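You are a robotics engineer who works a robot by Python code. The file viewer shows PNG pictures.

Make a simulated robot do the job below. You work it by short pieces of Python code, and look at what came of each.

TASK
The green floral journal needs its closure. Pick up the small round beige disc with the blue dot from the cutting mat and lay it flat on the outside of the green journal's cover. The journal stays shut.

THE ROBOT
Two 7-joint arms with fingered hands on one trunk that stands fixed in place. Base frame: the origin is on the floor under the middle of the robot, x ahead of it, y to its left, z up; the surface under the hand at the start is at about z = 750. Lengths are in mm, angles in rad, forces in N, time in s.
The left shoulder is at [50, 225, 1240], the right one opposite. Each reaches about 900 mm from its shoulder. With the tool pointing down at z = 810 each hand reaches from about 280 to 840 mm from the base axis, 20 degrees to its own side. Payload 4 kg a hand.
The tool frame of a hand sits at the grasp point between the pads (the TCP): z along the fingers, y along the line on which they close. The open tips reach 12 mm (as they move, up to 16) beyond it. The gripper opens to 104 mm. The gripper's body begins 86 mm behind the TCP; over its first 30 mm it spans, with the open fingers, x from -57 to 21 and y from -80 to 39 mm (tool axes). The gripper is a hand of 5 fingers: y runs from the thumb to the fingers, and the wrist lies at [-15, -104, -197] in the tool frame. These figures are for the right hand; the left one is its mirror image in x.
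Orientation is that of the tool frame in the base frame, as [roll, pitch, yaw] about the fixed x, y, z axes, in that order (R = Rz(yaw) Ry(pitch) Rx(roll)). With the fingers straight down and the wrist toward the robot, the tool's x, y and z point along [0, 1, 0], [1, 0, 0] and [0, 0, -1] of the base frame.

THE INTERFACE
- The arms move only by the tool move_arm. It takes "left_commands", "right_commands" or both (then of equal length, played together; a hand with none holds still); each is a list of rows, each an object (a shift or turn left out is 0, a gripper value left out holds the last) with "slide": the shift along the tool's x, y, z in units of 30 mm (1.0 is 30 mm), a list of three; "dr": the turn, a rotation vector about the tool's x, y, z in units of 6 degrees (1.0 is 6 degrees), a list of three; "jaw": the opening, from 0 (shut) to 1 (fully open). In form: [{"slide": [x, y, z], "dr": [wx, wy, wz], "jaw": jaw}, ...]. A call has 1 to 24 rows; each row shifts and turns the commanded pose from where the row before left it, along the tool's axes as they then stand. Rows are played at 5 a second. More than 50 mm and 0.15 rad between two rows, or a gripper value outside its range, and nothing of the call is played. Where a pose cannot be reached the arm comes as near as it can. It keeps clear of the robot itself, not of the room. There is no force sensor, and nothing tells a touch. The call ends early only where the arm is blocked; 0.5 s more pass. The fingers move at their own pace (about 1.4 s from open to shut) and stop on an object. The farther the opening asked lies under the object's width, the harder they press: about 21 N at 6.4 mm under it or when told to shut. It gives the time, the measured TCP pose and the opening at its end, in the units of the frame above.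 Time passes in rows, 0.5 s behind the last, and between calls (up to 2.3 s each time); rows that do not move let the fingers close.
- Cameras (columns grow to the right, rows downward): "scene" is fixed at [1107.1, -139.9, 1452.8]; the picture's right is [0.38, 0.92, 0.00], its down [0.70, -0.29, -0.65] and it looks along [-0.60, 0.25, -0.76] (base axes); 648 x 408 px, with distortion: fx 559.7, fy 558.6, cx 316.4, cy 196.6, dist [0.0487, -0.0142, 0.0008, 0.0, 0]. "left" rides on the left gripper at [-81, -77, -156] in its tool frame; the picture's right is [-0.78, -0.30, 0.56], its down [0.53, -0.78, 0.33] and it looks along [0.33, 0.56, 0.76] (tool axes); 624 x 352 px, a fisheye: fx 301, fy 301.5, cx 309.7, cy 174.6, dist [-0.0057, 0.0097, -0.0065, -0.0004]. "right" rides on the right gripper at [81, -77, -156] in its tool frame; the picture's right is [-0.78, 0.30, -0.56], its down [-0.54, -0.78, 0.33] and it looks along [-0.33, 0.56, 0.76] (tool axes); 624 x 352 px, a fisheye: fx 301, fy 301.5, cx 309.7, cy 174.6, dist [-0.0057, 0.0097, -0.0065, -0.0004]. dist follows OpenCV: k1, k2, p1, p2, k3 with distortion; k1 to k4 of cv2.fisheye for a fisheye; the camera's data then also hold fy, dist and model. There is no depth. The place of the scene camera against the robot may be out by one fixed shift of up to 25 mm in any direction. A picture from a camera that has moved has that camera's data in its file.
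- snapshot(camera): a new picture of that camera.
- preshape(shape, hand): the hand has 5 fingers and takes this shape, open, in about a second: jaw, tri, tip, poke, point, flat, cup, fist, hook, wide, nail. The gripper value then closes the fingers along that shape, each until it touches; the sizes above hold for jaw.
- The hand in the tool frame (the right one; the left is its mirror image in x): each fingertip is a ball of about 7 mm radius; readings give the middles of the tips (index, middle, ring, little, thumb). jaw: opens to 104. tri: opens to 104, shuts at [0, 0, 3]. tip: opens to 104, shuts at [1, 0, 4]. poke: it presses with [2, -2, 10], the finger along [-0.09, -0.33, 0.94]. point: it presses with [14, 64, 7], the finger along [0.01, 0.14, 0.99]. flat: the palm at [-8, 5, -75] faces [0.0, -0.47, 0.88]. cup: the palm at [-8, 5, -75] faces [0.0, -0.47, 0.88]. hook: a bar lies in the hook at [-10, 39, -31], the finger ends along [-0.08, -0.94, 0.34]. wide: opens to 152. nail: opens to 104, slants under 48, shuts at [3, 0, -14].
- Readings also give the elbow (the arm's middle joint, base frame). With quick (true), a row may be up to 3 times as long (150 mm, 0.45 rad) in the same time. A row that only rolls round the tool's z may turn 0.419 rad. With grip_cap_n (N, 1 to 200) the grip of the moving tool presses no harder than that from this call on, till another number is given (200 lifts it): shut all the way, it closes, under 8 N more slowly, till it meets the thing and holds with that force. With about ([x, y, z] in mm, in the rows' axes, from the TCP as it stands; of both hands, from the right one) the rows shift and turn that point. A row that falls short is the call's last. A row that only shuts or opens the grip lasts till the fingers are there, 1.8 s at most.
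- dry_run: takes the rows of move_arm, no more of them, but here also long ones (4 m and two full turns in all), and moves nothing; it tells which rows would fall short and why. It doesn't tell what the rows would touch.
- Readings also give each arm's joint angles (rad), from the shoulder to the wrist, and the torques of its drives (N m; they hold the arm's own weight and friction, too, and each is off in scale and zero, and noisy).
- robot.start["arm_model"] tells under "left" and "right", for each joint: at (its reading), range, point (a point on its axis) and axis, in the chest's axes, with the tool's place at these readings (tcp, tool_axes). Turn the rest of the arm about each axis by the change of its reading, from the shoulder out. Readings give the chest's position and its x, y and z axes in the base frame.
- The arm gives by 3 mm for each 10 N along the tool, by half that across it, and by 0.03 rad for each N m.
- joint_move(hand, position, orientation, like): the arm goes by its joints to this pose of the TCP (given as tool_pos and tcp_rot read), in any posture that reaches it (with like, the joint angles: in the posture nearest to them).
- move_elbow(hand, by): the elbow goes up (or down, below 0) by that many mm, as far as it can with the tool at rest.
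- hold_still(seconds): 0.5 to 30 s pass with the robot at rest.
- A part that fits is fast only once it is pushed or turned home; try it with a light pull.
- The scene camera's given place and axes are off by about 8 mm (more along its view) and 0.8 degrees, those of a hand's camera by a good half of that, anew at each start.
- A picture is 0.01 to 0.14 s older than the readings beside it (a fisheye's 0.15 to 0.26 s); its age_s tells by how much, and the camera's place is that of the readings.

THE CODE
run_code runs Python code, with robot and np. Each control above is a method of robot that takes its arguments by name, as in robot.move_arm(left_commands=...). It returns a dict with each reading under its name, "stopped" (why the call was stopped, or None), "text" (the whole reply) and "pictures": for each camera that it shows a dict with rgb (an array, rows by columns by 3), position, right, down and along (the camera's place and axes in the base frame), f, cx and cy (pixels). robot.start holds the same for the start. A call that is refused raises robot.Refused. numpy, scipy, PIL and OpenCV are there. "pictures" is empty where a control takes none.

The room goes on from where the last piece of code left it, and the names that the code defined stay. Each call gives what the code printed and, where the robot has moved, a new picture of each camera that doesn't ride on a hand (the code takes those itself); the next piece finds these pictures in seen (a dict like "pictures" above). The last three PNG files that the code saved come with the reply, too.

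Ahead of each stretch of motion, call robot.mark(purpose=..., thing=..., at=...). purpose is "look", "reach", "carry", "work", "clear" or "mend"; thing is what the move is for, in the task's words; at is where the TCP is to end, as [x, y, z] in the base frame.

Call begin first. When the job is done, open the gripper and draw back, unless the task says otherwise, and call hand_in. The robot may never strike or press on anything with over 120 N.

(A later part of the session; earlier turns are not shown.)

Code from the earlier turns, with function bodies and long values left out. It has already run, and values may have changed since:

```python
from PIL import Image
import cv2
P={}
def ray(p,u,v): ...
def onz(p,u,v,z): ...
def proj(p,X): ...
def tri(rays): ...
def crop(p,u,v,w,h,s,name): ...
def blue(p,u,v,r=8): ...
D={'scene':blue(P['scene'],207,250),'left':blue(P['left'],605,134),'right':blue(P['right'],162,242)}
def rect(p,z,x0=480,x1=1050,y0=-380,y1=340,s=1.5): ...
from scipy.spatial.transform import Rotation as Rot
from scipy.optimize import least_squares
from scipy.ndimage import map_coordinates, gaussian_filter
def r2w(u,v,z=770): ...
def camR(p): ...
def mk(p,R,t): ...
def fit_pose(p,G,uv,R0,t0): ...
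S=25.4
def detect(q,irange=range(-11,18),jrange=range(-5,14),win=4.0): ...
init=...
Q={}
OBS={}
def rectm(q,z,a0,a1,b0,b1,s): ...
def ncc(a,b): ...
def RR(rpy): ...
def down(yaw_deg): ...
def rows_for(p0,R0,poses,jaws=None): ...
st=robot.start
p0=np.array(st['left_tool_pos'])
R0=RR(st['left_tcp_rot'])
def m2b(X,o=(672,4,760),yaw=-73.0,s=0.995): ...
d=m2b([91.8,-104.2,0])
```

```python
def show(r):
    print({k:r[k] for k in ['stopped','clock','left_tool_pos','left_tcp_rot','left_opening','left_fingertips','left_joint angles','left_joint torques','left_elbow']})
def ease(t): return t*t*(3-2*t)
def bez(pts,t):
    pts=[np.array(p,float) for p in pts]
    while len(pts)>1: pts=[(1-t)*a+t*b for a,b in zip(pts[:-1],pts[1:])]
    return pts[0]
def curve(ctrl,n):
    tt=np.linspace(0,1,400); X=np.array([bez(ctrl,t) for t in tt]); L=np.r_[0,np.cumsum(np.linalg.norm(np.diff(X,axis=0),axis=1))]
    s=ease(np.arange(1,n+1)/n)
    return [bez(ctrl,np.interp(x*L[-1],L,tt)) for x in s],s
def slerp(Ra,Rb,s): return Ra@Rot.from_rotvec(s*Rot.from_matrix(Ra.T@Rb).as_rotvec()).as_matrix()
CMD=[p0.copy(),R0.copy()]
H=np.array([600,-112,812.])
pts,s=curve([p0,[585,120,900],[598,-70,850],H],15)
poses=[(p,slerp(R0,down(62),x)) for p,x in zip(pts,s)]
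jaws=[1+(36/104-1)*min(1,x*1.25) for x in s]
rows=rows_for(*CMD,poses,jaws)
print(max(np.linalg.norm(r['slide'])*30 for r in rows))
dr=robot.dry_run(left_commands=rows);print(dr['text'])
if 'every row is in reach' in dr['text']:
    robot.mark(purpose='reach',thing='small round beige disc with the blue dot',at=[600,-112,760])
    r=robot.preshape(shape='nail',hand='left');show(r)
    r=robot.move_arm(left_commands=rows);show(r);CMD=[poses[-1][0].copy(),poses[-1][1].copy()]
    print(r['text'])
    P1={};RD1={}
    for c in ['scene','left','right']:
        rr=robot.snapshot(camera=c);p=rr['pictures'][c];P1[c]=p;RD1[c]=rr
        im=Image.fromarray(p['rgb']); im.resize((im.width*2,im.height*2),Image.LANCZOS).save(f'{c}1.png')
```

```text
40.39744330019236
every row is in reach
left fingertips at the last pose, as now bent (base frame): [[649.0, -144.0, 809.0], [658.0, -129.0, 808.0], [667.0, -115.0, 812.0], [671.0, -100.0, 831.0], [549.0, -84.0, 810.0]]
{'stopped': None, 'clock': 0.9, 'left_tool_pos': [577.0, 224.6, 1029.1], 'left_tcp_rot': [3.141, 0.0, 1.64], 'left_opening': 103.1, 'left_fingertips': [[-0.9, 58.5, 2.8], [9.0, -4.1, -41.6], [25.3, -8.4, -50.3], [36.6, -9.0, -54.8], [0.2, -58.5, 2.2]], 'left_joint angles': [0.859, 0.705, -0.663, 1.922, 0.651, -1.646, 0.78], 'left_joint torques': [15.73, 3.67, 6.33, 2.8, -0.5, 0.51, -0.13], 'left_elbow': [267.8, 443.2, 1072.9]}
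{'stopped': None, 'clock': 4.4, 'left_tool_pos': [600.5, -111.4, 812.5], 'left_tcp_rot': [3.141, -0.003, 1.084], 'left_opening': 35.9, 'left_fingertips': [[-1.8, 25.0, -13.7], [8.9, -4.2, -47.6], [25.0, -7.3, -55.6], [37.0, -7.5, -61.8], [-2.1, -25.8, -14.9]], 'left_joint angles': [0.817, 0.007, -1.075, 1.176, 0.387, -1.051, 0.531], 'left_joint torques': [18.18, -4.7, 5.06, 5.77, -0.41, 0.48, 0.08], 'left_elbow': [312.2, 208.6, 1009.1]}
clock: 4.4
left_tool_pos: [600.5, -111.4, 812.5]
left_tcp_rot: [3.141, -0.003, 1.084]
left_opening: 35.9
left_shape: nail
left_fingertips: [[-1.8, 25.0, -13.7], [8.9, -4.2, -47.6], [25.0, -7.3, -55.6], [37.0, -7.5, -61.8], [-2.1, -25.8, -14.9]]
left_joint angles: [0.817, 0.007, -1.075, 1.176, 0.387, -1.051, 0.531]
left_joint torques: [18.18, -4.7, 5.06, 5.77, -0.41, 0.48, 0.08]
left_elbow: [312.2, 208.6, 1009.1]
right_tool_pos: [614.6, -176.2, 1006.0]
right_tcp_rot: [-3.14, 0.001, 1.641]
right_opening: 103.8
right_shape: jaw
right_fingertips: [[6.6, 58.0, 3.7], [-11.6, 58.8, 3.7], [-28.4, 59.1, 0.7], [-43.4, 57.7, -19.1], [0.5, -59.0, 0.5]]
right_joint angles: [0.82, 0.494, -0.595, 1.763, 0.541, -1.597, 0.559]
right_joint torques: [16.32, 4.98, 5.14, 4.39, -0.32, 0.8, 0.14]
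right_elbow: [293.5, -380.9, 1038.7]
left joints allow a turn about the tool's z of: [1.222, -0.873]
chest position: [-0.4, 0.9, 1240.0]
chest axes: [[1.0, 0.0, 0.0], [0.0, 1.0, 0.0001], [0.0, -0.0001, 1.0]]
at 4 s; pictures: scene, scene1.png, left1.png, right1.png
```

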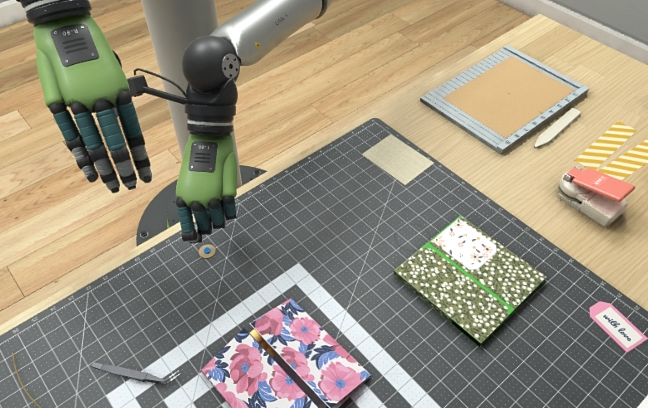

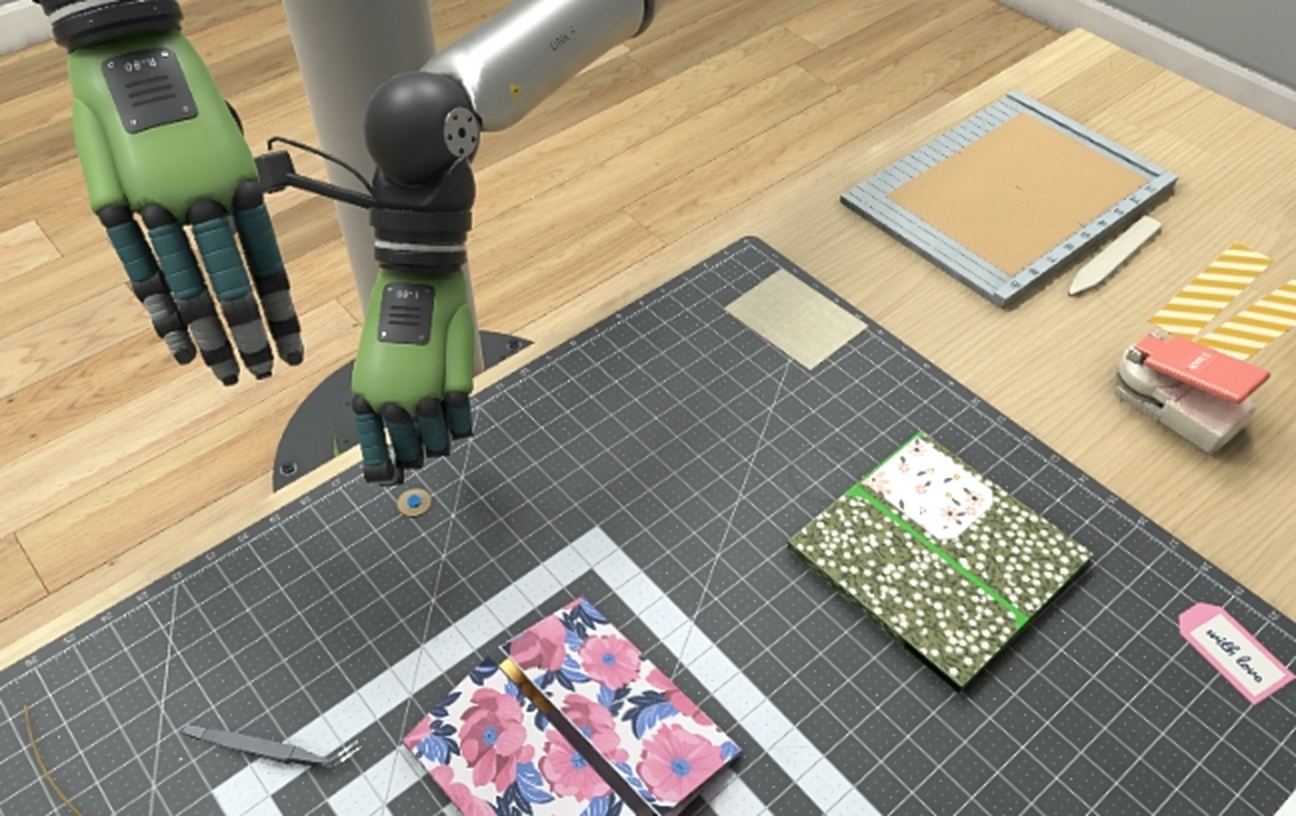

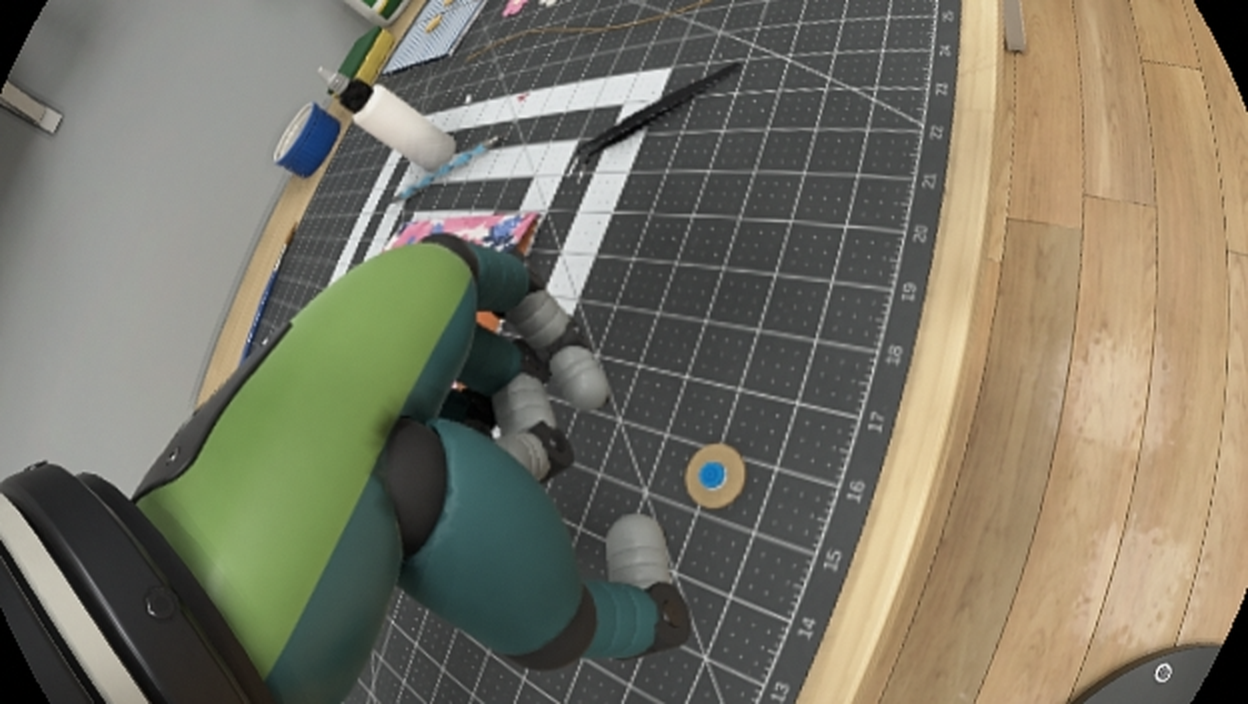

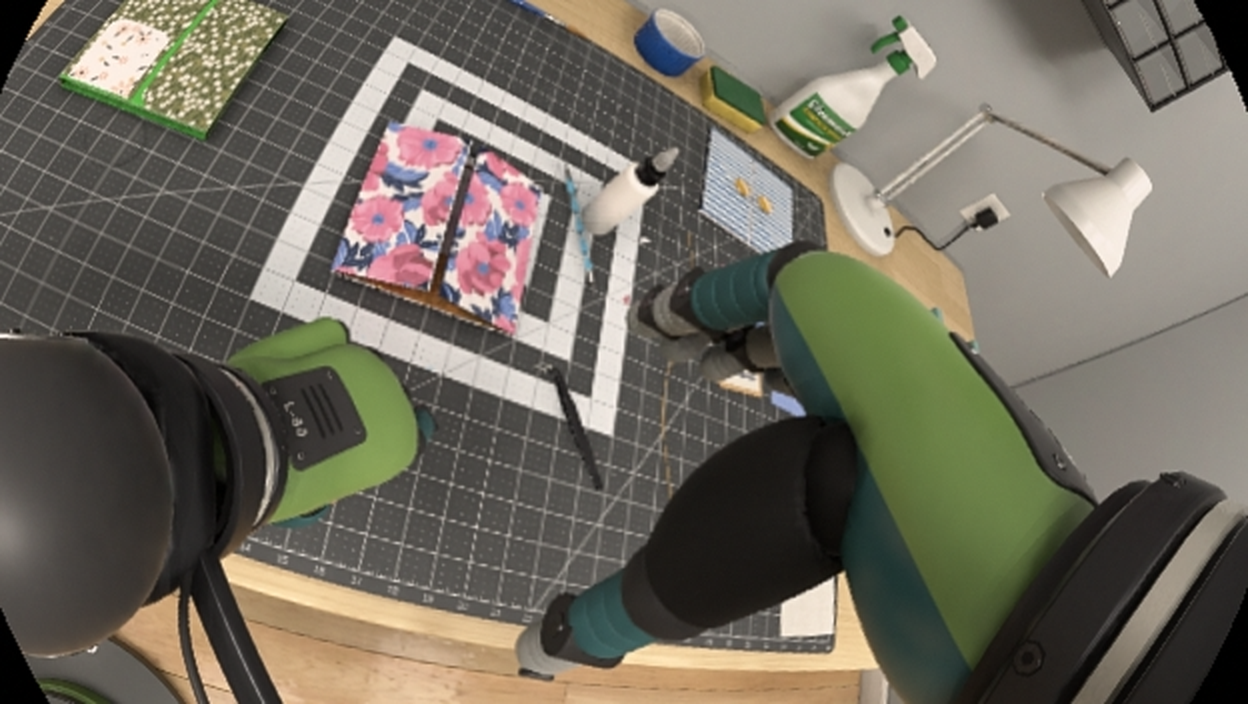

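```python
def gridfit(p,Rm,tm,disc_px=None):
    R0_=Rm.T@camR(p); t0=Rm.T@(p['position']-tm)
    q=mk(p,R0_,t0)
    if disc_px is not None:
        X=onz(q,*disc_px,3.3); q['position']=q['position']+(np.array([91.73,-104.1,3.3])-X)
    for it in range(4):
        G,uv=detect(q,win=5.0 if it<1 else 4.0)
        q,e=fit_pose(p,G,uv,camR(q),q['position'])
    print(len(G),np.median(np.linalg.norm(e,axis=1)),np.abs(e).max())
    return q,G,uv
Rm=Rot.from_euler('z',-73,degrees=True).as_matrix(); tm=np.array([670.5,2,758.])
p=P1['left']; dpx=blue(p,356,237,12); print(dpx)
q1,G1,uv1=gridfit(p,Rm,tm,dpx)
print('cam in mat',q1['position'],'disc',onz(q1,*dpx,3.3))
Rm1=camR(p)@camR(q1).T; print(p['position']-Rm1@q1['position'],Rot.from_matrix(Rm1).as_euler('xyz',degrees=True))
print('travel mat',np.linalg.norm(q1['position']-Q['left']['position']),'base',np.linalg.norm(p['position']-P['left']['position']))
print(q1['position']-Q['left']['position'],Rm.T@(p['position']-P['left']['position']))
im=cv2.resize(p['rgb'],None,fx=4,fy=4,interpolation=cv2.INTER_CUBIC)
rr=RD1['left'];Rt=RR(rr['left_tcp_rot']);pt=np.array(rr['left_tool_pos'])
for t in rr['left_fingertips']:
    X=pt+Rt@np.array(t); u=proj(p,X)[0]; rad=7/np.linalg.norm(X-p['position'])*301
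    cv2.circle(im,(int(u[0]*4+2),int(u[1]*4+2)),int(rad*4),(255,0,0),1)
Image.fromarray(im[500:1400,900:1700]).save('t.png')
```

```text
(np.float64(355.56443803440817), np.float64(237.02101576182136))
56 0.08740314407277658 0.514486289995034
cam in mat [  87.08683025 -210.27224438  209.80024589] disc [  91.69522978 -103.98187339    3.3       ]
[ 6.70891585e+02 -7.58439059e-01  7.61139598e+02] [  0.23677934   0.37152472 -72.85809706]
travel mat 361.8100745098858 base 358.96554152174554
[ 274.69497351  -94.63946001 -215.62136757] [ 271.36824386  -94.36363827 -215.2       ]
Traceback (most recent call last):
  File "code8", line 20, in <module>
    rr=RD1['left'];Rt=RR(rr['left_tcp_rot']);pt=np.array(rr['left_tool_pos'])
                         ~~^^^^^^^^^^^^^^^^
KeyError: 'left_tcp_rot'
at 4 s; pictures: none, as the robot has not moved
```

```python
r1=r
im=cv2.resize(p['rgb'],None,fx=6,fy=6,interpolation=cv2.INTER_CUBIC)
Rt=RR(r1['left_tcp_rot']);pt=np.array(r1['left_tool_pos'])
print('cam in tool',Rt.T@(p['position']-pt), (Rt.T@camR(p)).T)
for t in r1['left_fingertips']:
    X=pt+Rt@np.array(t); u=proj(p,X)[0]; rad=7/np.linalg.norm(X-p['position'])*301
    print(u,rad)
    cv2.circle(im,(int(u[0]*6+3),int(u[1]*6+3)),int(rad*6),(255,0,0),1)
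Image.fromarray(im[800:2100,1400:2400]).save('t.png')
# start picture too
p_=P['left']
im=cv2.resize(p_['rgb'],None,fx=5,fy=5,interpolation=cv2.INTER_CUBIC)
for t in st['left_fingertips']:
    X=p0+R0@np.array(t); u=proj(p_,X)[0]; rad=7/np.linalg.norm(X-p_['position'])*301
    cv2.circle(im,(int(u[0]*5+2),int(u[1]*5+2)),int(rad*5),(255,0,0),1)
Image.fromarray(im[600:1760,1100:1950]).save('t2.png')
# scene: tips with mat-based pose
def q2b(q,Rm,tm): return mk(q,Rm@camR(q),Rm@q['position']+tm)
ps=q2b(Q['scene'],Rot.from_euler('z',-72.9,degrees=True).as_matrix(),np.array([671,2,759.]))
im=cv2.resize(P['scene']['rgb'],None,fx=6,fy=6,interpolation=cv2.INTER_CUBIC)
for h in ('left','right'):
    for t in st[h+'_fingertips']:
        X=np.array(st[h+'_tool_pos'])+RR(st[h+'_tcp_rot'])@np.array(t); u=proj(ps,X)[0]; rad=7/np.linalg.norm(X-ps['position'])*560
        cv2.circle(im,(int(u[0]*6+3),int(u[1]*6+3)),int(rad*6),(255,0,0),1)
Image.fromarray(np.hstack([im[750:1250,400:1000],im[0:500,2300:3000]])).save('t3.png')
```

```text
cam in tool [ -80.69411728  -76.08726975 -157.28791059] [[-0.77644987 -0.29672801  0.55594792]
 [ 0.53565586 -0.77548614  0.33420659]
 [ 0.33196145  0.55729142  0.76107021]]
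[291.82858552 193.19595339] 10.944840822389335
[252.37273964 230.09656182] 13.265925633068523
[222.38296411 245.54024636] 13.006329926536962
[200.05656594 252.82740234] 12.665667929194447
[315.48363546 265.72612176] 12.376964129338214
at 4 s; pictures: t.png, t2.png, t3.png
```

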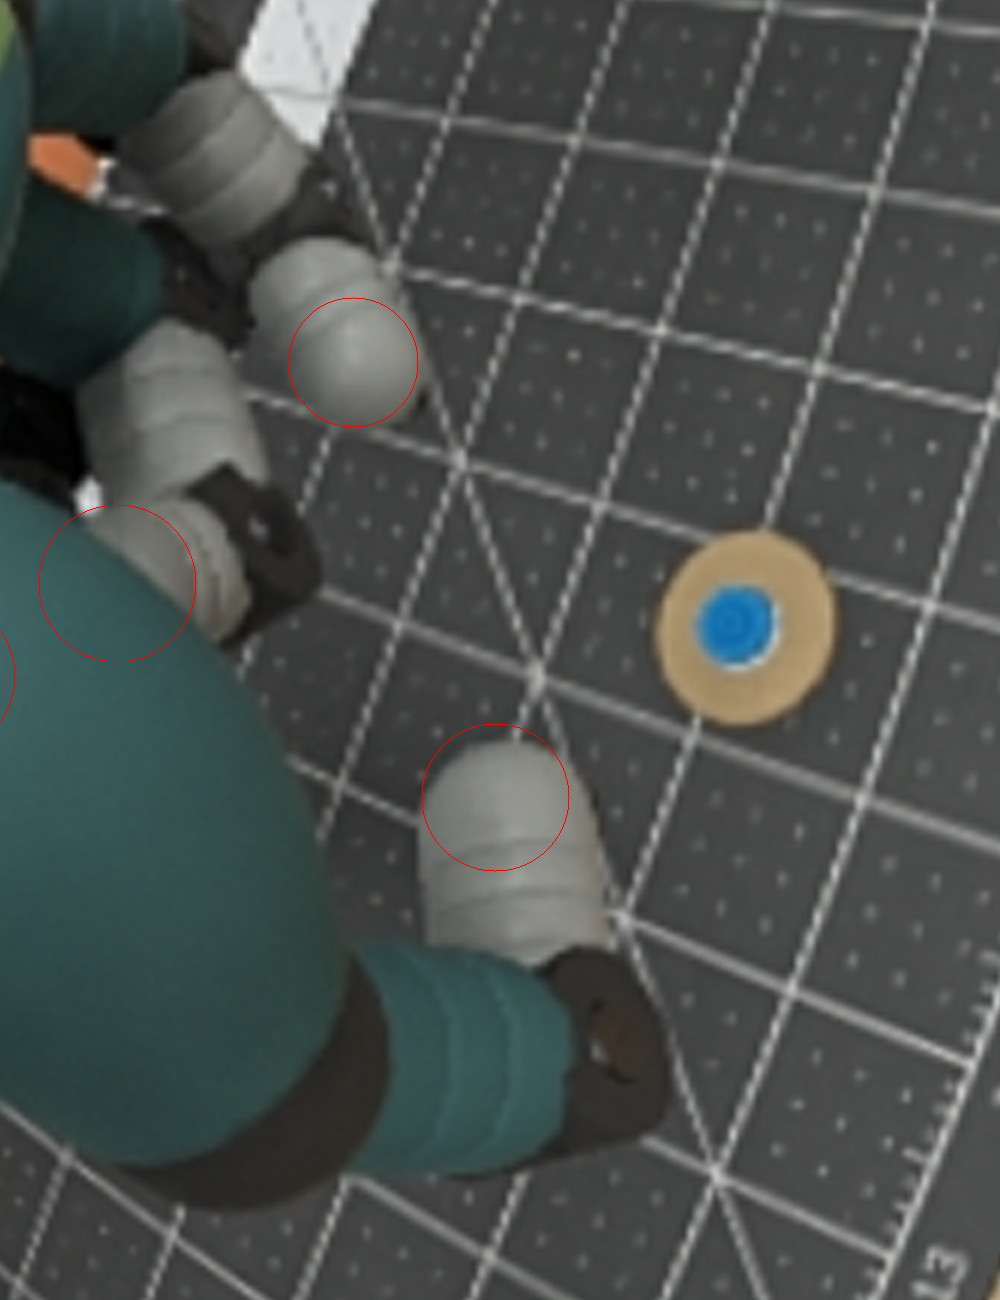

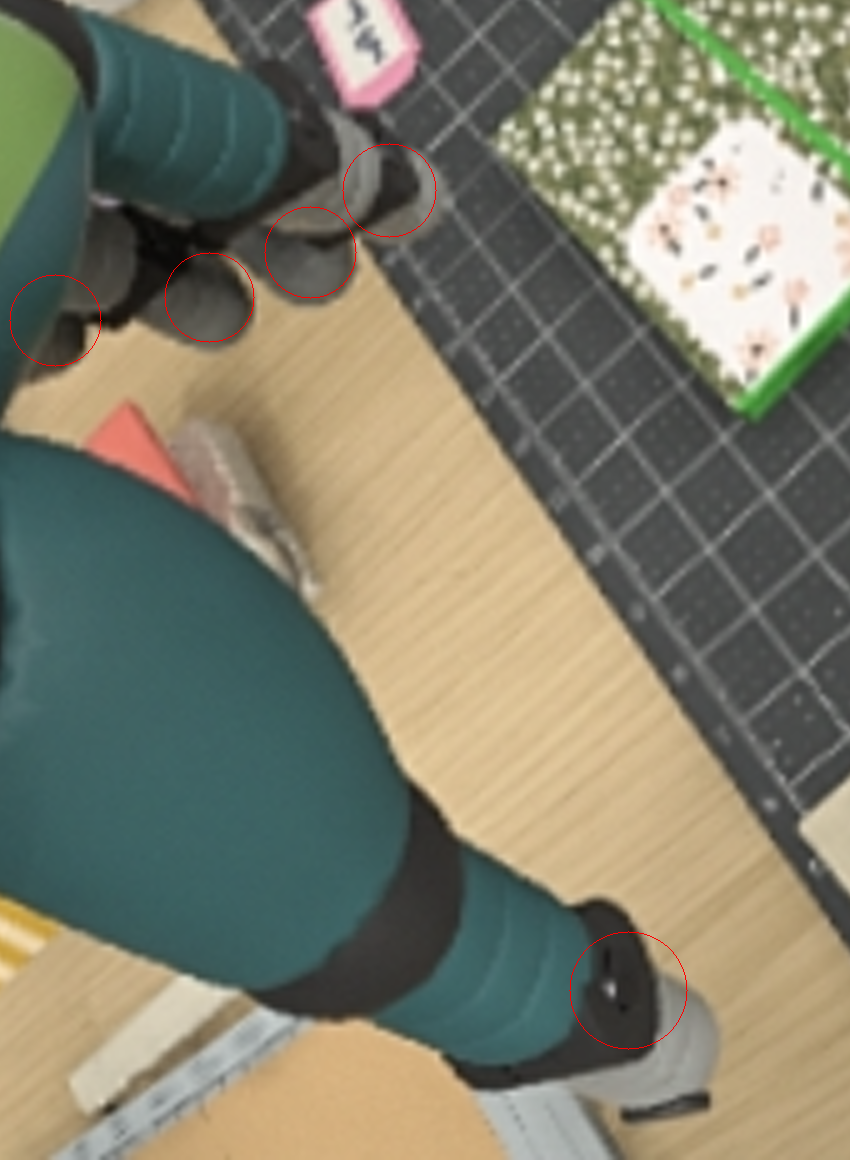

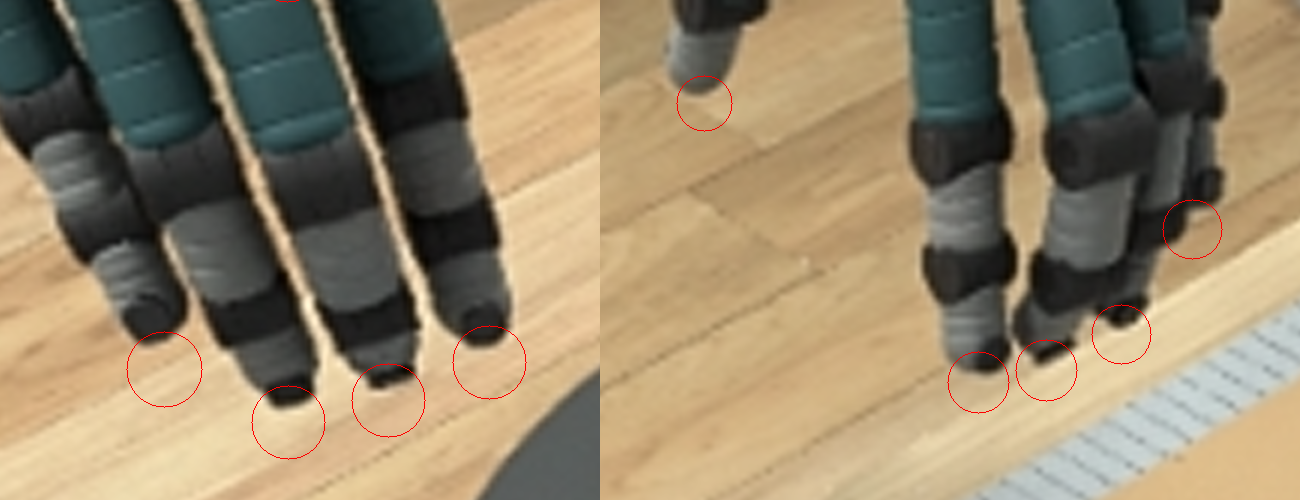

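```python
im=cv2.resize(P['right']['rgb'],None,fx=5,fy=5,interpolation=cv2.INTER_CUBIC)
for t in st['right_fingertips']:
    X=np.array(st['right_tool_pos'])+RR(st['right_tcp_rot'])@np.array(t); u=proj(P['right'],X)[0]; rad=7/np.linalg.norm(X-P['right']['position'])*301
    cv2.circle(im,(int(u[0]*5+2),int(u[1]*5+2)),int(rad*5),(255,0,0),1)
Image.fromarray(im[600:1760,1200:2100]).save('t2.png')
def tipb(rd,h,i): return np.array(rd[h+'_tool_pos'])+RR(rd[h+'_tcp_rot'])@np.array(rd[h+'_fingertips'][i])
c6=lambda x,y,x0,y0,s:np.array([(x+x0+.5)/s-.5,(y+y0+.5)/s-.5])
TIPS=[(Q['scene'],tipb(st,'right',i),c6(*u,400,750,6),1.2) for i,u in zip((3,2,1,0),[(150,305),(280,368),(383,350),(474,308)])]
TIPS+=[(Q['scene'],tipb(st,'left',i),c6(*u,1700,0,6),1.2) for i,u in zip((4,0,1,2),[(697,66),(975,343),(1043,332),(1118,296)])]
TIPS+=[(Q['left'],tipb(st,'left',i),c6(*u,1100,600,5),2.) for i,u in zip((0,1,2),[(400,195),(305,257),(208,303)])]
TIPS+=[(q1,tipb(r1,'left',0),c6(356,360,1400,800,6),2.),(q1,tipb(r1,'left',4),c6(503,815,1400,800,6),2.5)]
VIEWS=[('left',P['left'],Q['left']),('left',P1['left'],q1),('right',P['right'],Q['right'])]
def solve(VIEWS,TIPS,ss=0.01):
    def unpack(x): return Rot.from_euler('z',x[3],degrees=True).as_matrix(),x[:3],x[4]
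    def f(x):
        Rm,tm,s=unpack(x); out=[[(s-1)/ss]]
        mount={'left':x[5:11],'right':x[11:17]}
        for h in mount: out+= [mount[h][:3]/np.array([3,3,6.]),mount[h][3:]/0.4]
        for h,p,q in VIEWS:
            Rc=camR(p); m=mount[h]
            out.append((Rc.T@(tm+s*Rm@q['position']-p['position'])-m[:3])/0.7)
            out.append((np.degrees(Rot.from_matrix(Rc.T@Rm@camR(q)).as_rotvec())-m[3:])/0.15)
        for q,X,u,sg in TIPS: out.append((proj(q,Rm.T@(X-tm)/s)[0]-u)/sg)
        return np.concatenate(out)
    x0=np.r_[675,2,755,-73,1,np.zeros(12)]
    sol=least_squares(f,x0); cov=np.linalg.inv(sol.jac.T@sol.jac)
    print(sol.x.round(3)); print('sd',np.sqrt(np.diag(cov))[:5].round(3)); print(sol.fun.round(1))
    return unpack(sol.x),sol.x
(Rm,tm,sc),xs=solve(VIEWS,TIPS)
disc=tm+sc*Rm@np.array([91.8,-104.2,0]);print('disc',disc)
(Rm_,tm_,sc_),_=solve(VIEWS,TIPS,1e-4);print('disc',tm_+sc_*Rm_@np.array([91.8,-104.2,0]))
```

```text
[ 6.77727e+02  4.45000e-01  7.53056e+02 -7.27820e+01  1.00000e+00
 -2.34100e+00  6.62000e-01  9.91700e+00  1.14000e-01  2.60000e-01
 -4.03000e-01  9.24000e-01  6.95000e-01  5.92700e+00 -2.20000e-01
  2.33000e-01 -6.76000e-01]
sd [0.503 0.404 0.676 0.101 0.001]
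[-0.  -0.8  0.2  1.7  0.3  0.7 -1.   0.3  0.2  1.  -0.6  0.6 -1.7 -0.2
 -0.6  0.  -0.2  0.3 -0.9  0.   0.6  0.1  0.3 -0.   0.5  0.1  0.1  0.1
 -0.2  0.2 -0.6  0.8  1.2  0.   0.1 -0.3 -0.4  1.1  0.3  0.6 -0.4 -0.1
 -0.5 -0.1 -0.6 -0.1 -0.5 -0.2 -0.9  0.8 -0.6 -0.1 -0.6  0.5  0.1  0.7
  0.6]
disc [ 605.38245004 -118.06783193  753.05637354]
[ 6.77742e+02  4.49000e-01  7.53012e+02 -7.27810e+01  1.00000e+00
 -2.34200e+00  6.65000e-01  9.91200e+00  1.13000e-01  2.60000e-01
 -4.04000e-01  9.41000e-01  7.01000e-01  5.91500e+00 -2.20000e-01
  2.33000e-01 -6.77000e-01]
sd [0.484 0.402 0.525 0.1   0.   ]
[-0.  -0.8  0.2  1.7  0.3  0.7 -1.   0.3  0.2  1.  -0.5  0.6 -1.7 -0.2
 -0.6  0.  -0.2  0.3 -0.9  0.   0.6  0.2  0.3 -0.   0.5  0.1  0.1  0.1
 -0.2  0.2 -0.6  0.8  1.2  0.   0.1 -0.3 -0.4  1.1  0.3  0.6 -0.4 -0.1
 -0.5 -0.1 -0.6 -0.2 -0.5 -0.2 -0.9  0.8 -0.6 -0.1 -0.7  0.5  0.1  0.7
  0.6]
disc [ 605.38777195 -118.08249519  753.01180219]
at 4 s; pictures: t2.png
```

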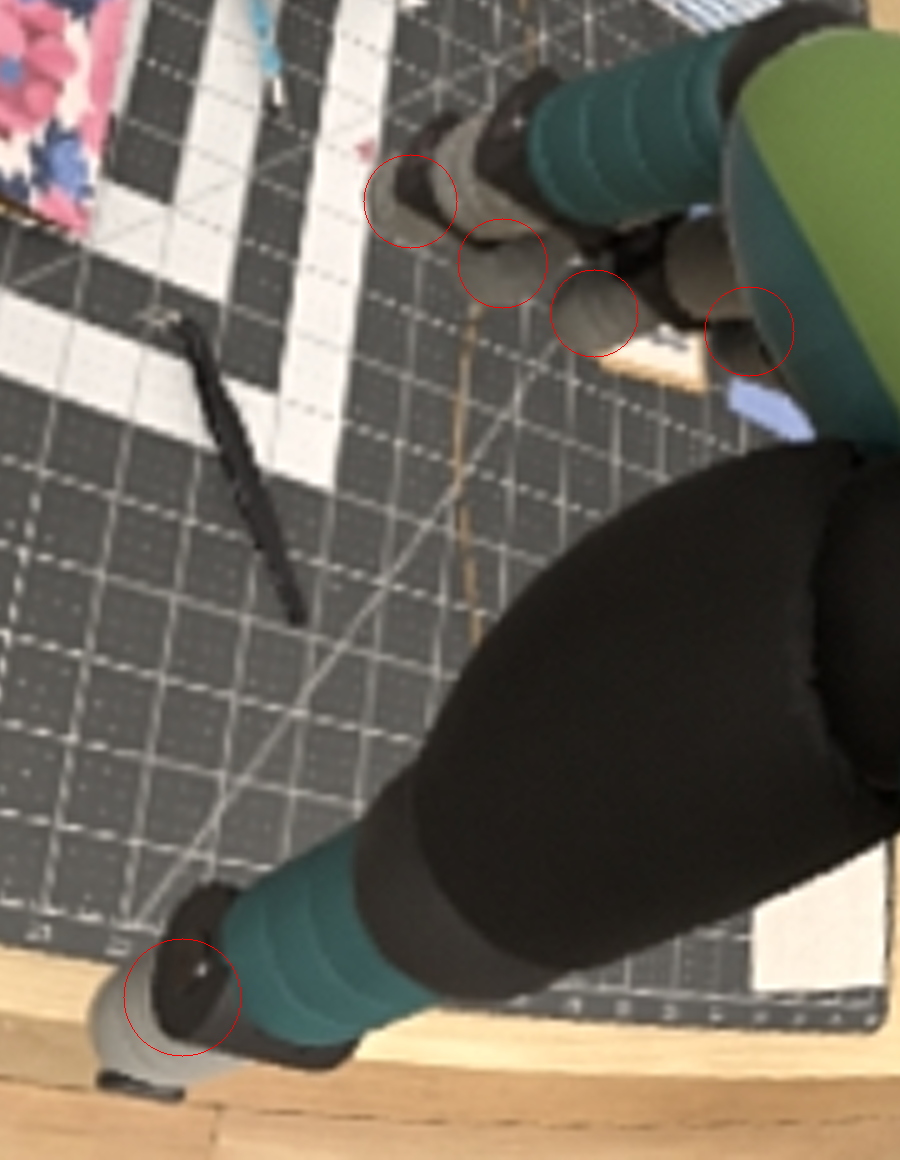

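```python
CMD[0]=np.array([600.5,-111.45,812.3])
Rg=down(62)
mid=np.array([-2.2,-0.4,0])
G0=disc-Rg@mid; G0[2]=743.5
print(G0)
def go(poses,jaws=None,**kw):
    global CMD
    rows=rows_for(*CMD,poses,jaws)
    r=robot.move_arm(left_commands=rows,**kw); CMD=[np.array(poses[-1][0],float),poses[-1][1].copy()]
    show(r); print('cmd',CMD[0].round(1)); return r
zs=[805,791,775,762,753,748,745,743.5]
fr=[0.2,0.55,0.88,1,1,1,1,1]
poses=[(np.r_[CMD[0][:2]+(G0[:2]-CMD[0][:2])*f,z],Rg) for z,f in zip(zs,fr)]
robot.mark(purpose='reach',thing='small round beige disc with the blue dot',at=G0.round(1).tolist())
r2=go(poses)
def look(tag,box=(240,140,400,340),s=6):
    p=robot.snapshot(camera='left')['pictures']['left']
    im=Image.fromarray(p['rgb']).crop(box); im.resize((im.width*s,im.height*s),Image.BICUBIC).save(f'left_{tag}.png'); return p
p2=look('2')
```

```text
[ 606.76846651 -116.31313585  743.5       ]
{'stopped': None, 'clock': 6.3, 'left_tool_pos': [607.9, -118.2, 745.9], 'left_tcp_rot': [3.138, -0.002, 1.084], 'left_opening': 36.3, 'left_fingertips': [[-1.8, 25.0, -13.7], [8.9, -4.2, -47.6], [25.0, -7.3, -55.6], [37.0, -7.5, -61.8], [-2.1, -25.8, -14.9]], 'left_joint angles': [0.888, -0.024, -1.325, 0.941, 0.483, -0.806, 0.656], 'left_joint torques': [16.28, -3.82, 3.58, 3.41, -0.15, 0.45, 0.04], 'left_elbow': [321.8, 201.0, 1020.5]}
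cmd [ 606.8 -116.3  743.5]
at 6 s; pictures: scene, left_2.png
```

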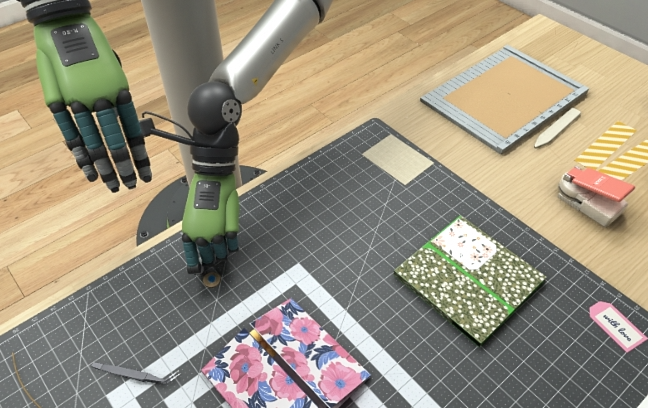

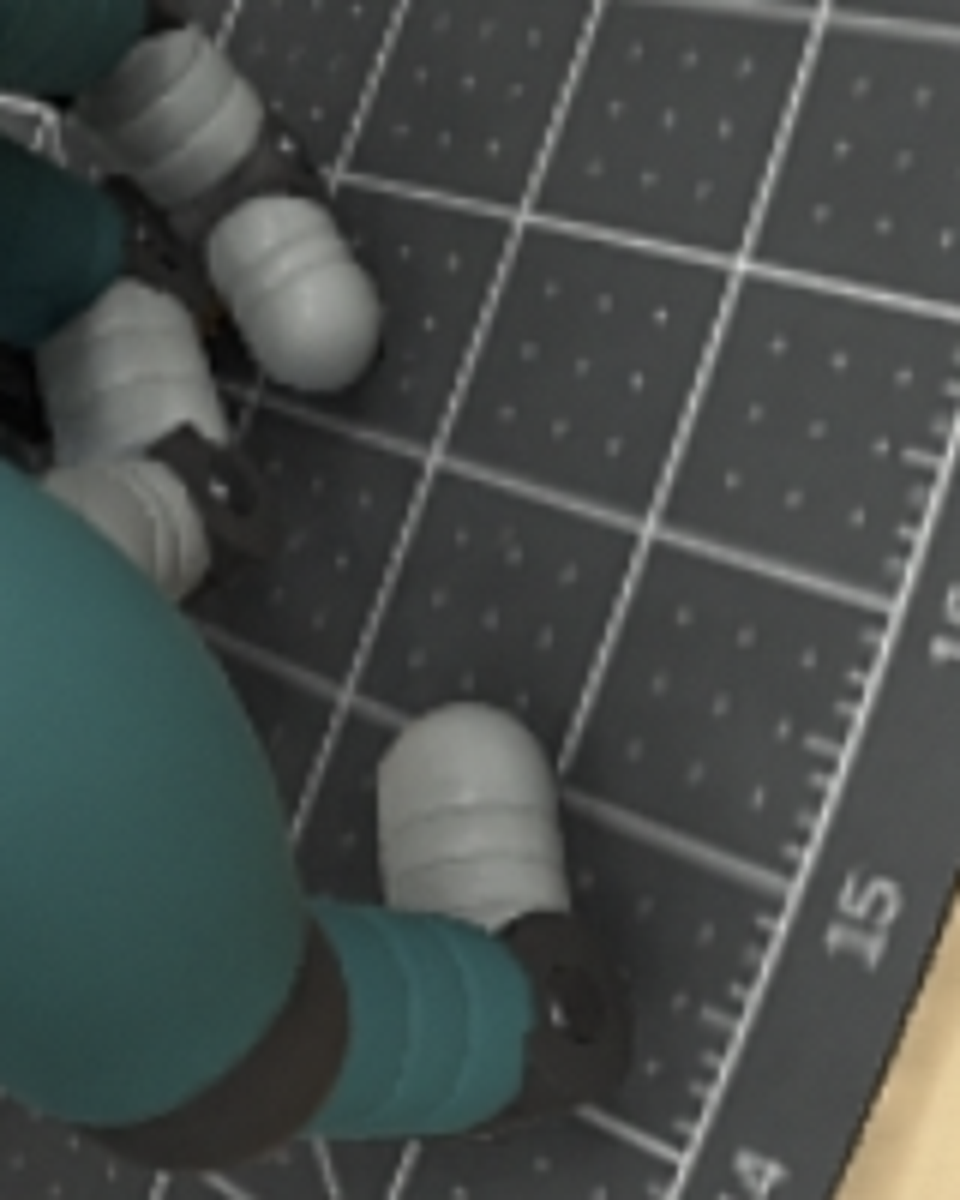

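```python
ps2=robot.snapshot(camera='scene')['pictures']['scene']
pr2=robot.snapshot(camera='right')['pictures']['right']
a=crop(ps2,210,258,45,45,10,'t.png')
Image.fromarray(pr2['rgb']).crop((60,130,300,330)).resize((1200,1000),Image.BICUBIC).save('t2.png')
p2=robot.snapshot(camera='left')['pictures']['left']
Image.fromarray(p2['rgb']).resize((1248,704),Image.LANCZOS).save('t3.png')
u=blue(ps2,211,279,6);print(u,onz(Q['scene'],*u,3.3), tm+Rm@onz(Q['scene'],*u,3.3))
print(r2['text'])
```

```text
(np.float64(211.4090909090909), np.float64(278.59090909090907)) [113.95378792 -56.65948287   3.3       ] [ 657.33906625 -125.17428883  756.35637354]
clock: 6.3
left_tool_pos: [607.9, -118.2, 745.9]
left_tcp_rot: [3.138, -0.002, 1.084]
left_opening: 36.3
left_shape: nail
left_fingertips: [[-1.8, 25.0, -13.7], [8.9, -4.2, -47.6], [25.0, -7.3, -55.6], [37.0, -7.5, -61.8], [-2.1, -25.8, -14.9]]
left_joint angles: [0.888, -0.024, -1.325, 0.941, 0.483, -0.806, 0.656]
left_joint torques: [16.28, -3.82, 3.58, 3.41, -0.15, 0.45, 0.04]
left_elbow: [321.8, 201.0, 1020.5]
right_tool_pos: [614.3, -175.9, 1006.2]
right_tcp_rot: [-3.14, 0.001, 1.641]
right_opening: 103.8
right_shape: jaw
right_fingertips: [[6.6, 58.0, 3.7], [-11.6, 58.8, 3.7], [-28.4, 59.1, 0.7], [-43.4, 57.7, -19.1], [0.5, -59.0, 0.5]]
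right_joint angles: [0.82, 0.494, -0.595, 1.763, 0.541, -1.597, 0.559]
right_joint torques: [16.56, 5.17, 4.93, 4.65, -0.34, 0.74, 0.19]
right_elbow: [293.5, -380.9, 1038.7]
left joints allow a turn about the tool's z of: [0.873, -0.698]
chest position: [-0.7, 1.1, 1240.0]
chest axes: [[1.0, 0.0001, 0.0003], [-0.0001, 1.0, -0.0001], [-0.0003, 0.0001, 1.0]]
at 6 s; pictures: t.png, t2.png, t3.png
```

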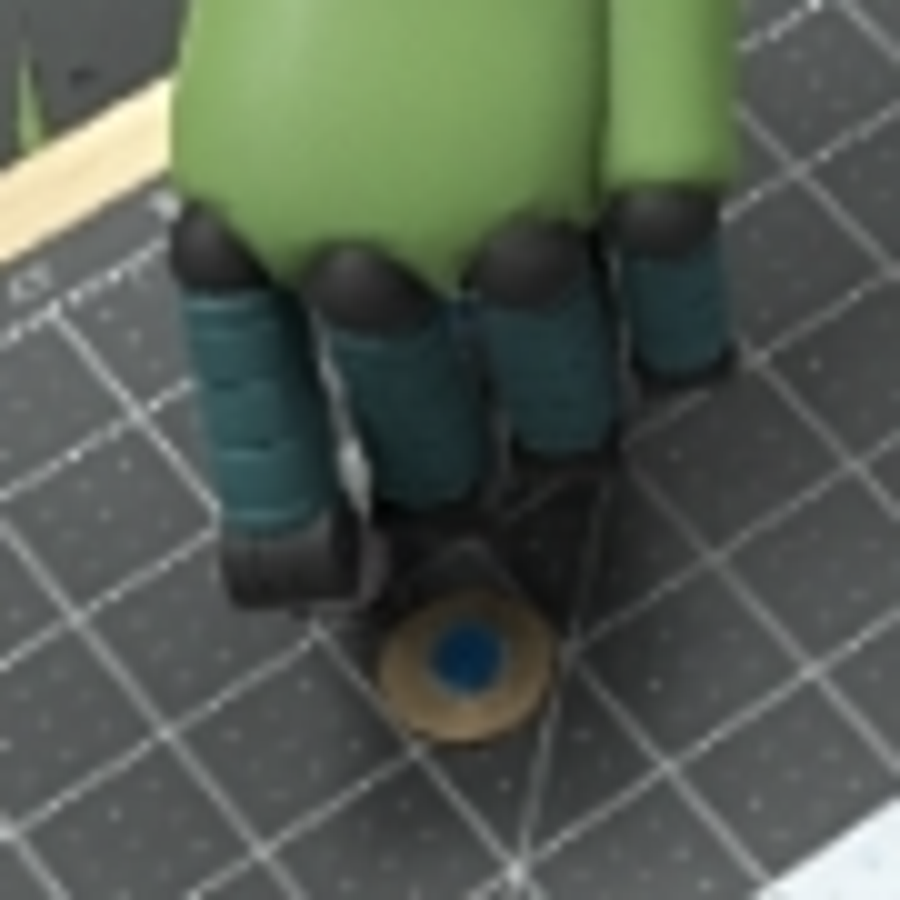

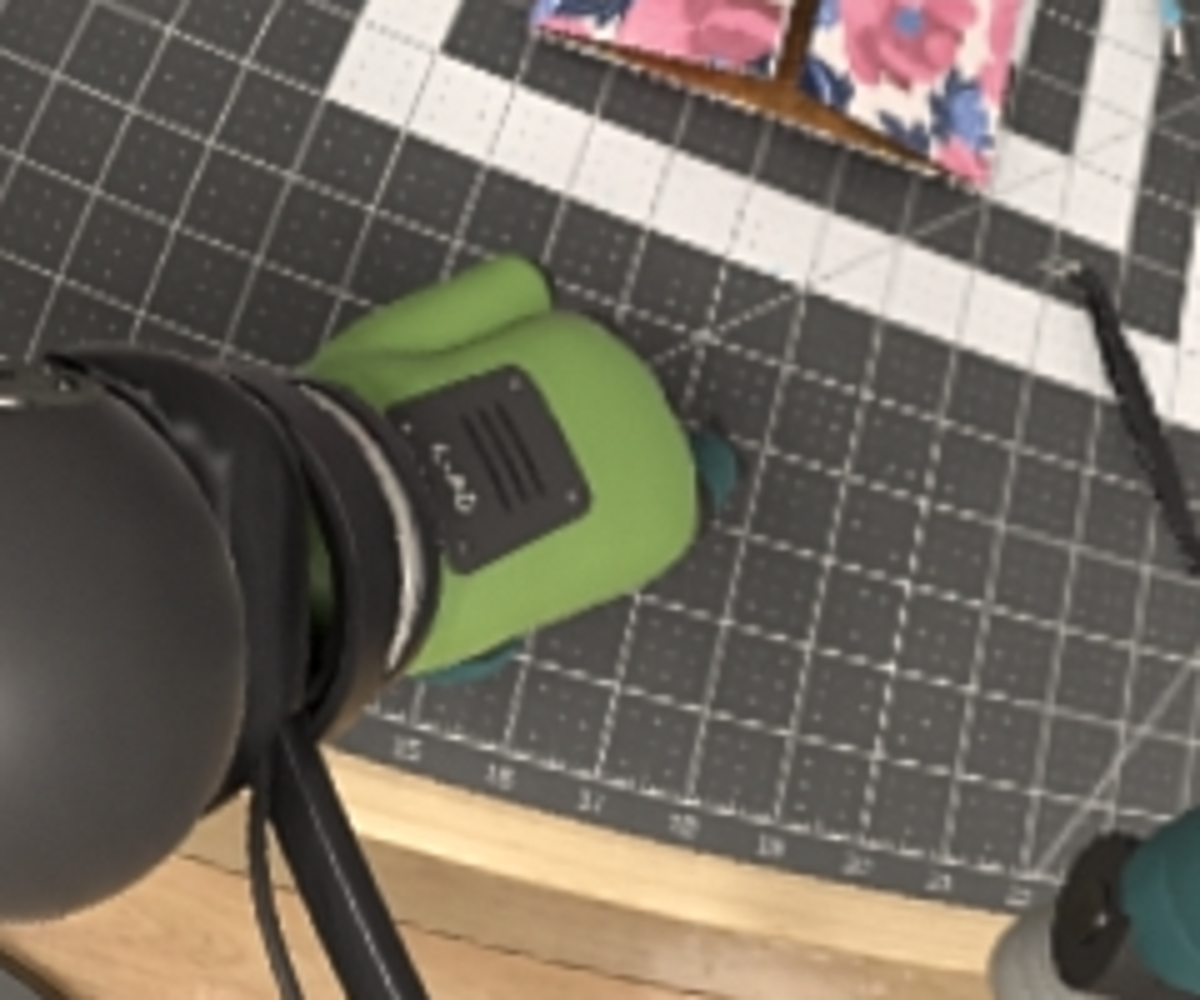

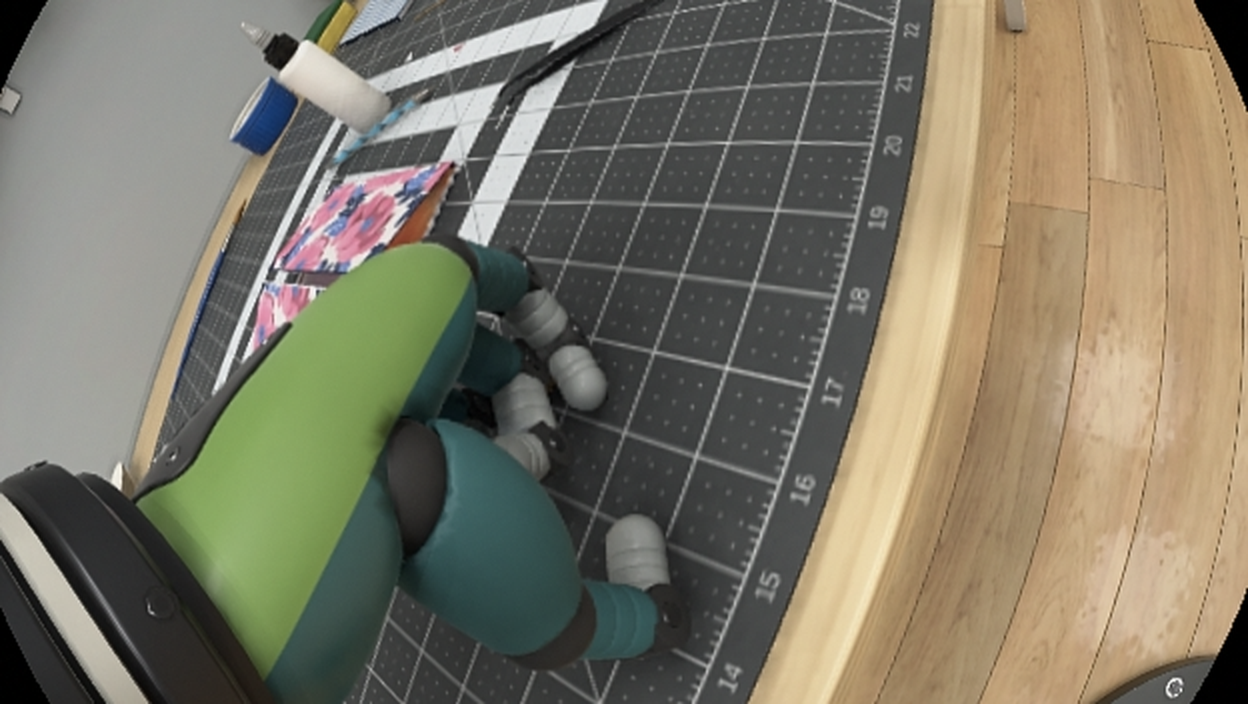

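```python
def corr(p,h='left'):
    m=xs[5:11] if h=='left' else xs[11:17]
    Rc=camR(p); return mk(p,Rc@Rot.from_rotvec(np.radians(m[3:])).as_matrix(),p['position']+Rc@m[:3])
def gridfit2(p):
    pc=corr(p); q=mk(p,Rm.T@camR(pc),Rm.T@(pc['position']-tm)); q0=q
    for it in range(3):
        G,uv=detect(q); q,e=fit_pose(p,G,uv,camR(q),q['position'])
    print('grid',len(G),np.median(np.linalg.norm(e,axis=1)).round(2),np.abs(e).max().round(2),'cam shift (base)',(Rm@(q['position']-q0['position'])).round(1),'rot',np.degrees(Rot.from_matrix(camR(q)@camR(q0).T).as_rotvec()).round(2))
    return q
q2=gridfit2(p2)
def overlay(p,q,rd,cm,name,box=(240,140,400,340),s=6,zc=1.5):
    im=cv2.resize(p['rgb'],None,fx=s,fy=s,interpolation=cv2.INTER_CUBIC)
    im=np.clip((im/255.)**0.7*255,0,255).astype(np.uint8)
    th=np.linspace(0,2*np.pi,60)
    if cm is not None:
        C=np.stack([cm[0]+12.7*np.cos(th),cm[1]+12.7*np.sin(th),0*th+zc],1)
        cv2.polylines(im,[((proj(q,C)+.5)*s).astype(np.int32)],True,(255,255,0),1)
    for i in (0,4):
        X=Rm.T@(tipb(rd,'left',i)-tm); u=(proj(q,X)[0]+.5)*s; rad=7/np.linalg.norm(X-q['position'])*301*s
        cv2.circle(im,(int(u[0]),int(u[1])),int(rad),(255,0,0),1)
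        u0=(proj(q,[X[0],X[1],0])[0]+.5)*s; cv2.circle(im,(int(u0[0]),int(u0[1])),3,(0,255,0),-1)
        print('tip',i,'mat',X.round(1),'to disc centre',None if cm is None else np.linalg.norm(X[:2]-cm[:2]).round(1))
    Image.fromarray(im[box[1]*s:box[3]*s,box[0]*s:box[2]*s]).save(name)
overlay(p2,q2,r2,np.array([91.8,-104.2]),'t.png')
Image.fromarray(np.hstack([rectm(dict(Q['scene'],rgb=ps2['rgb']),1,94,134,-77,-37,10),rectm(Q['scene'],1,72,112,-124,-84,10)])).save('t2.png')
```

```text
grid 30 0.11 0.31 cam shift (base) [ 1.3 -1.1  0.1] rot [-0.11  0.07  0.16]
tip 0 mat [111.6 -85.5   6.6] to disc centre 27.2
tip 4 mat [  75.8 -121.6    7.6] to disc centre 23.6
at 6 s; pictures: t.png, t2.png
```

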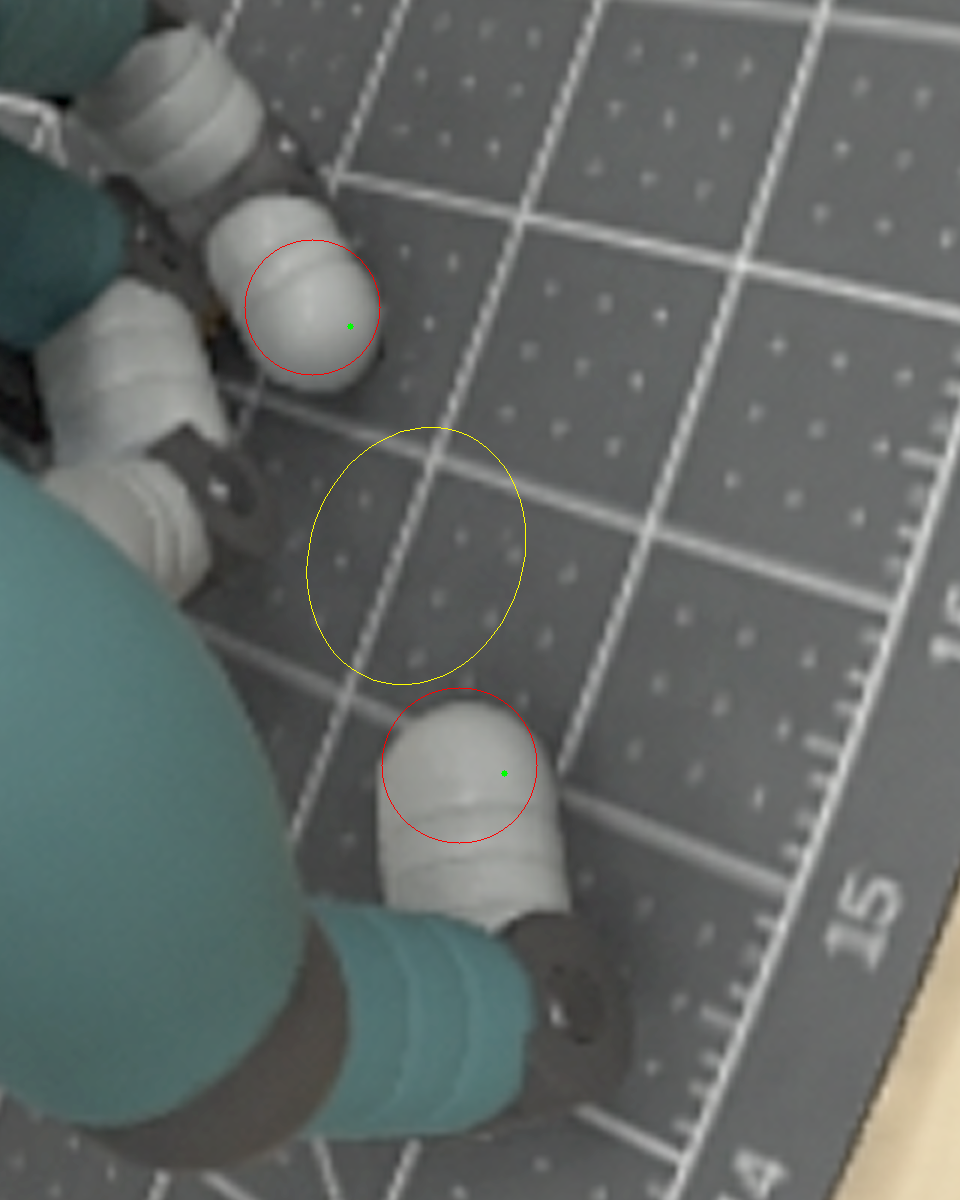

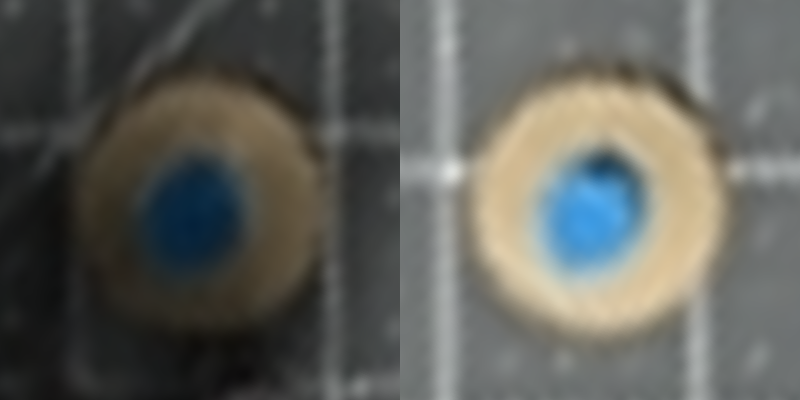

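```python
dm=np.array([113.8,-57.0,0]); disc=tm+Rm@dm
G1=disc-Rg@mid-np.array([1.2,-1.5,0]); G1[2]=754.5
c=CMD[0].copy()
def at(f,z): return (np.r_[c[:2]+(G1[:2]-c[:2])*f,z],Rg)
poses=[at(0,750),at(0.03,759),at(0.2,766),at(0.5,769),at(0.8,767),at(0.96,762),at(1,757),at(1,754.5)]
jaws=[None,None]+[44/104]*6
dr=robot.dry_run(left_commands=rows_for(*CMD,poses+[at(1,742)],jaws+[None]));print(dr['text'])
if 'every row is in reach' in dr['text']:
    robot.mark(purpose='mend',thing='small round beige disc with the blue dot',at=[round(G1[0],1),round(G1[1],1),745])
    r3=go(poses,jaws)
    p3=look('3'); q3=gridfit2(p3); overlay(p3,q3,r3,dm,'left_3.png')
```

```text
every row is in reach
left fingertips at the last pose, as now bent (base frame): [[679.0, -135.0, 756.0], [658.0, -112.0, 789.0], [663.0, -97.0, 797.0], [668.0, -86.0, 804.0], [634.0, -112.0, 757.0]]
{'stopped': None, 'clock': 8.2, 'left_tool_pos': [656.4, -121.5, 755.6], 'left_tcp_rot': [-3.141, -0.002, 1.085], 'left_opening': 44.0, 'left_fingertips': [[-0.8, 29.3, -13.0], [8.9, -4.2, -47.6], [25.0, -7.3, -55.6], [37.0, -7.5, -61.8], [-0.7, -29.9, -15.2]], 'left_joint angles': [1.016, -0.154, -1.415, 0.609, 0.744, -0.661, 0.503], 'left_joint torques': [19.52, -3.82, 3.05, 3.29, -0.33, 0.66, 0.0], 'left_elbow': [343.9, 151.7, 1060.6]}
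cmd [ 657.2 -121.9  754.5]
grid 33 0.09 0.32 cam shift (base) [ 0.2 -0.1  3.4] rot [-0.06  0.15 -0.06]
tip 0 mat [131.5 -36.3  15.5] to disc centre 27.2
tip 4 mat [ 89.5 -78.1  17.8] to disc centre 32.2
at 8 s; pictures: scene, left_3.png
```

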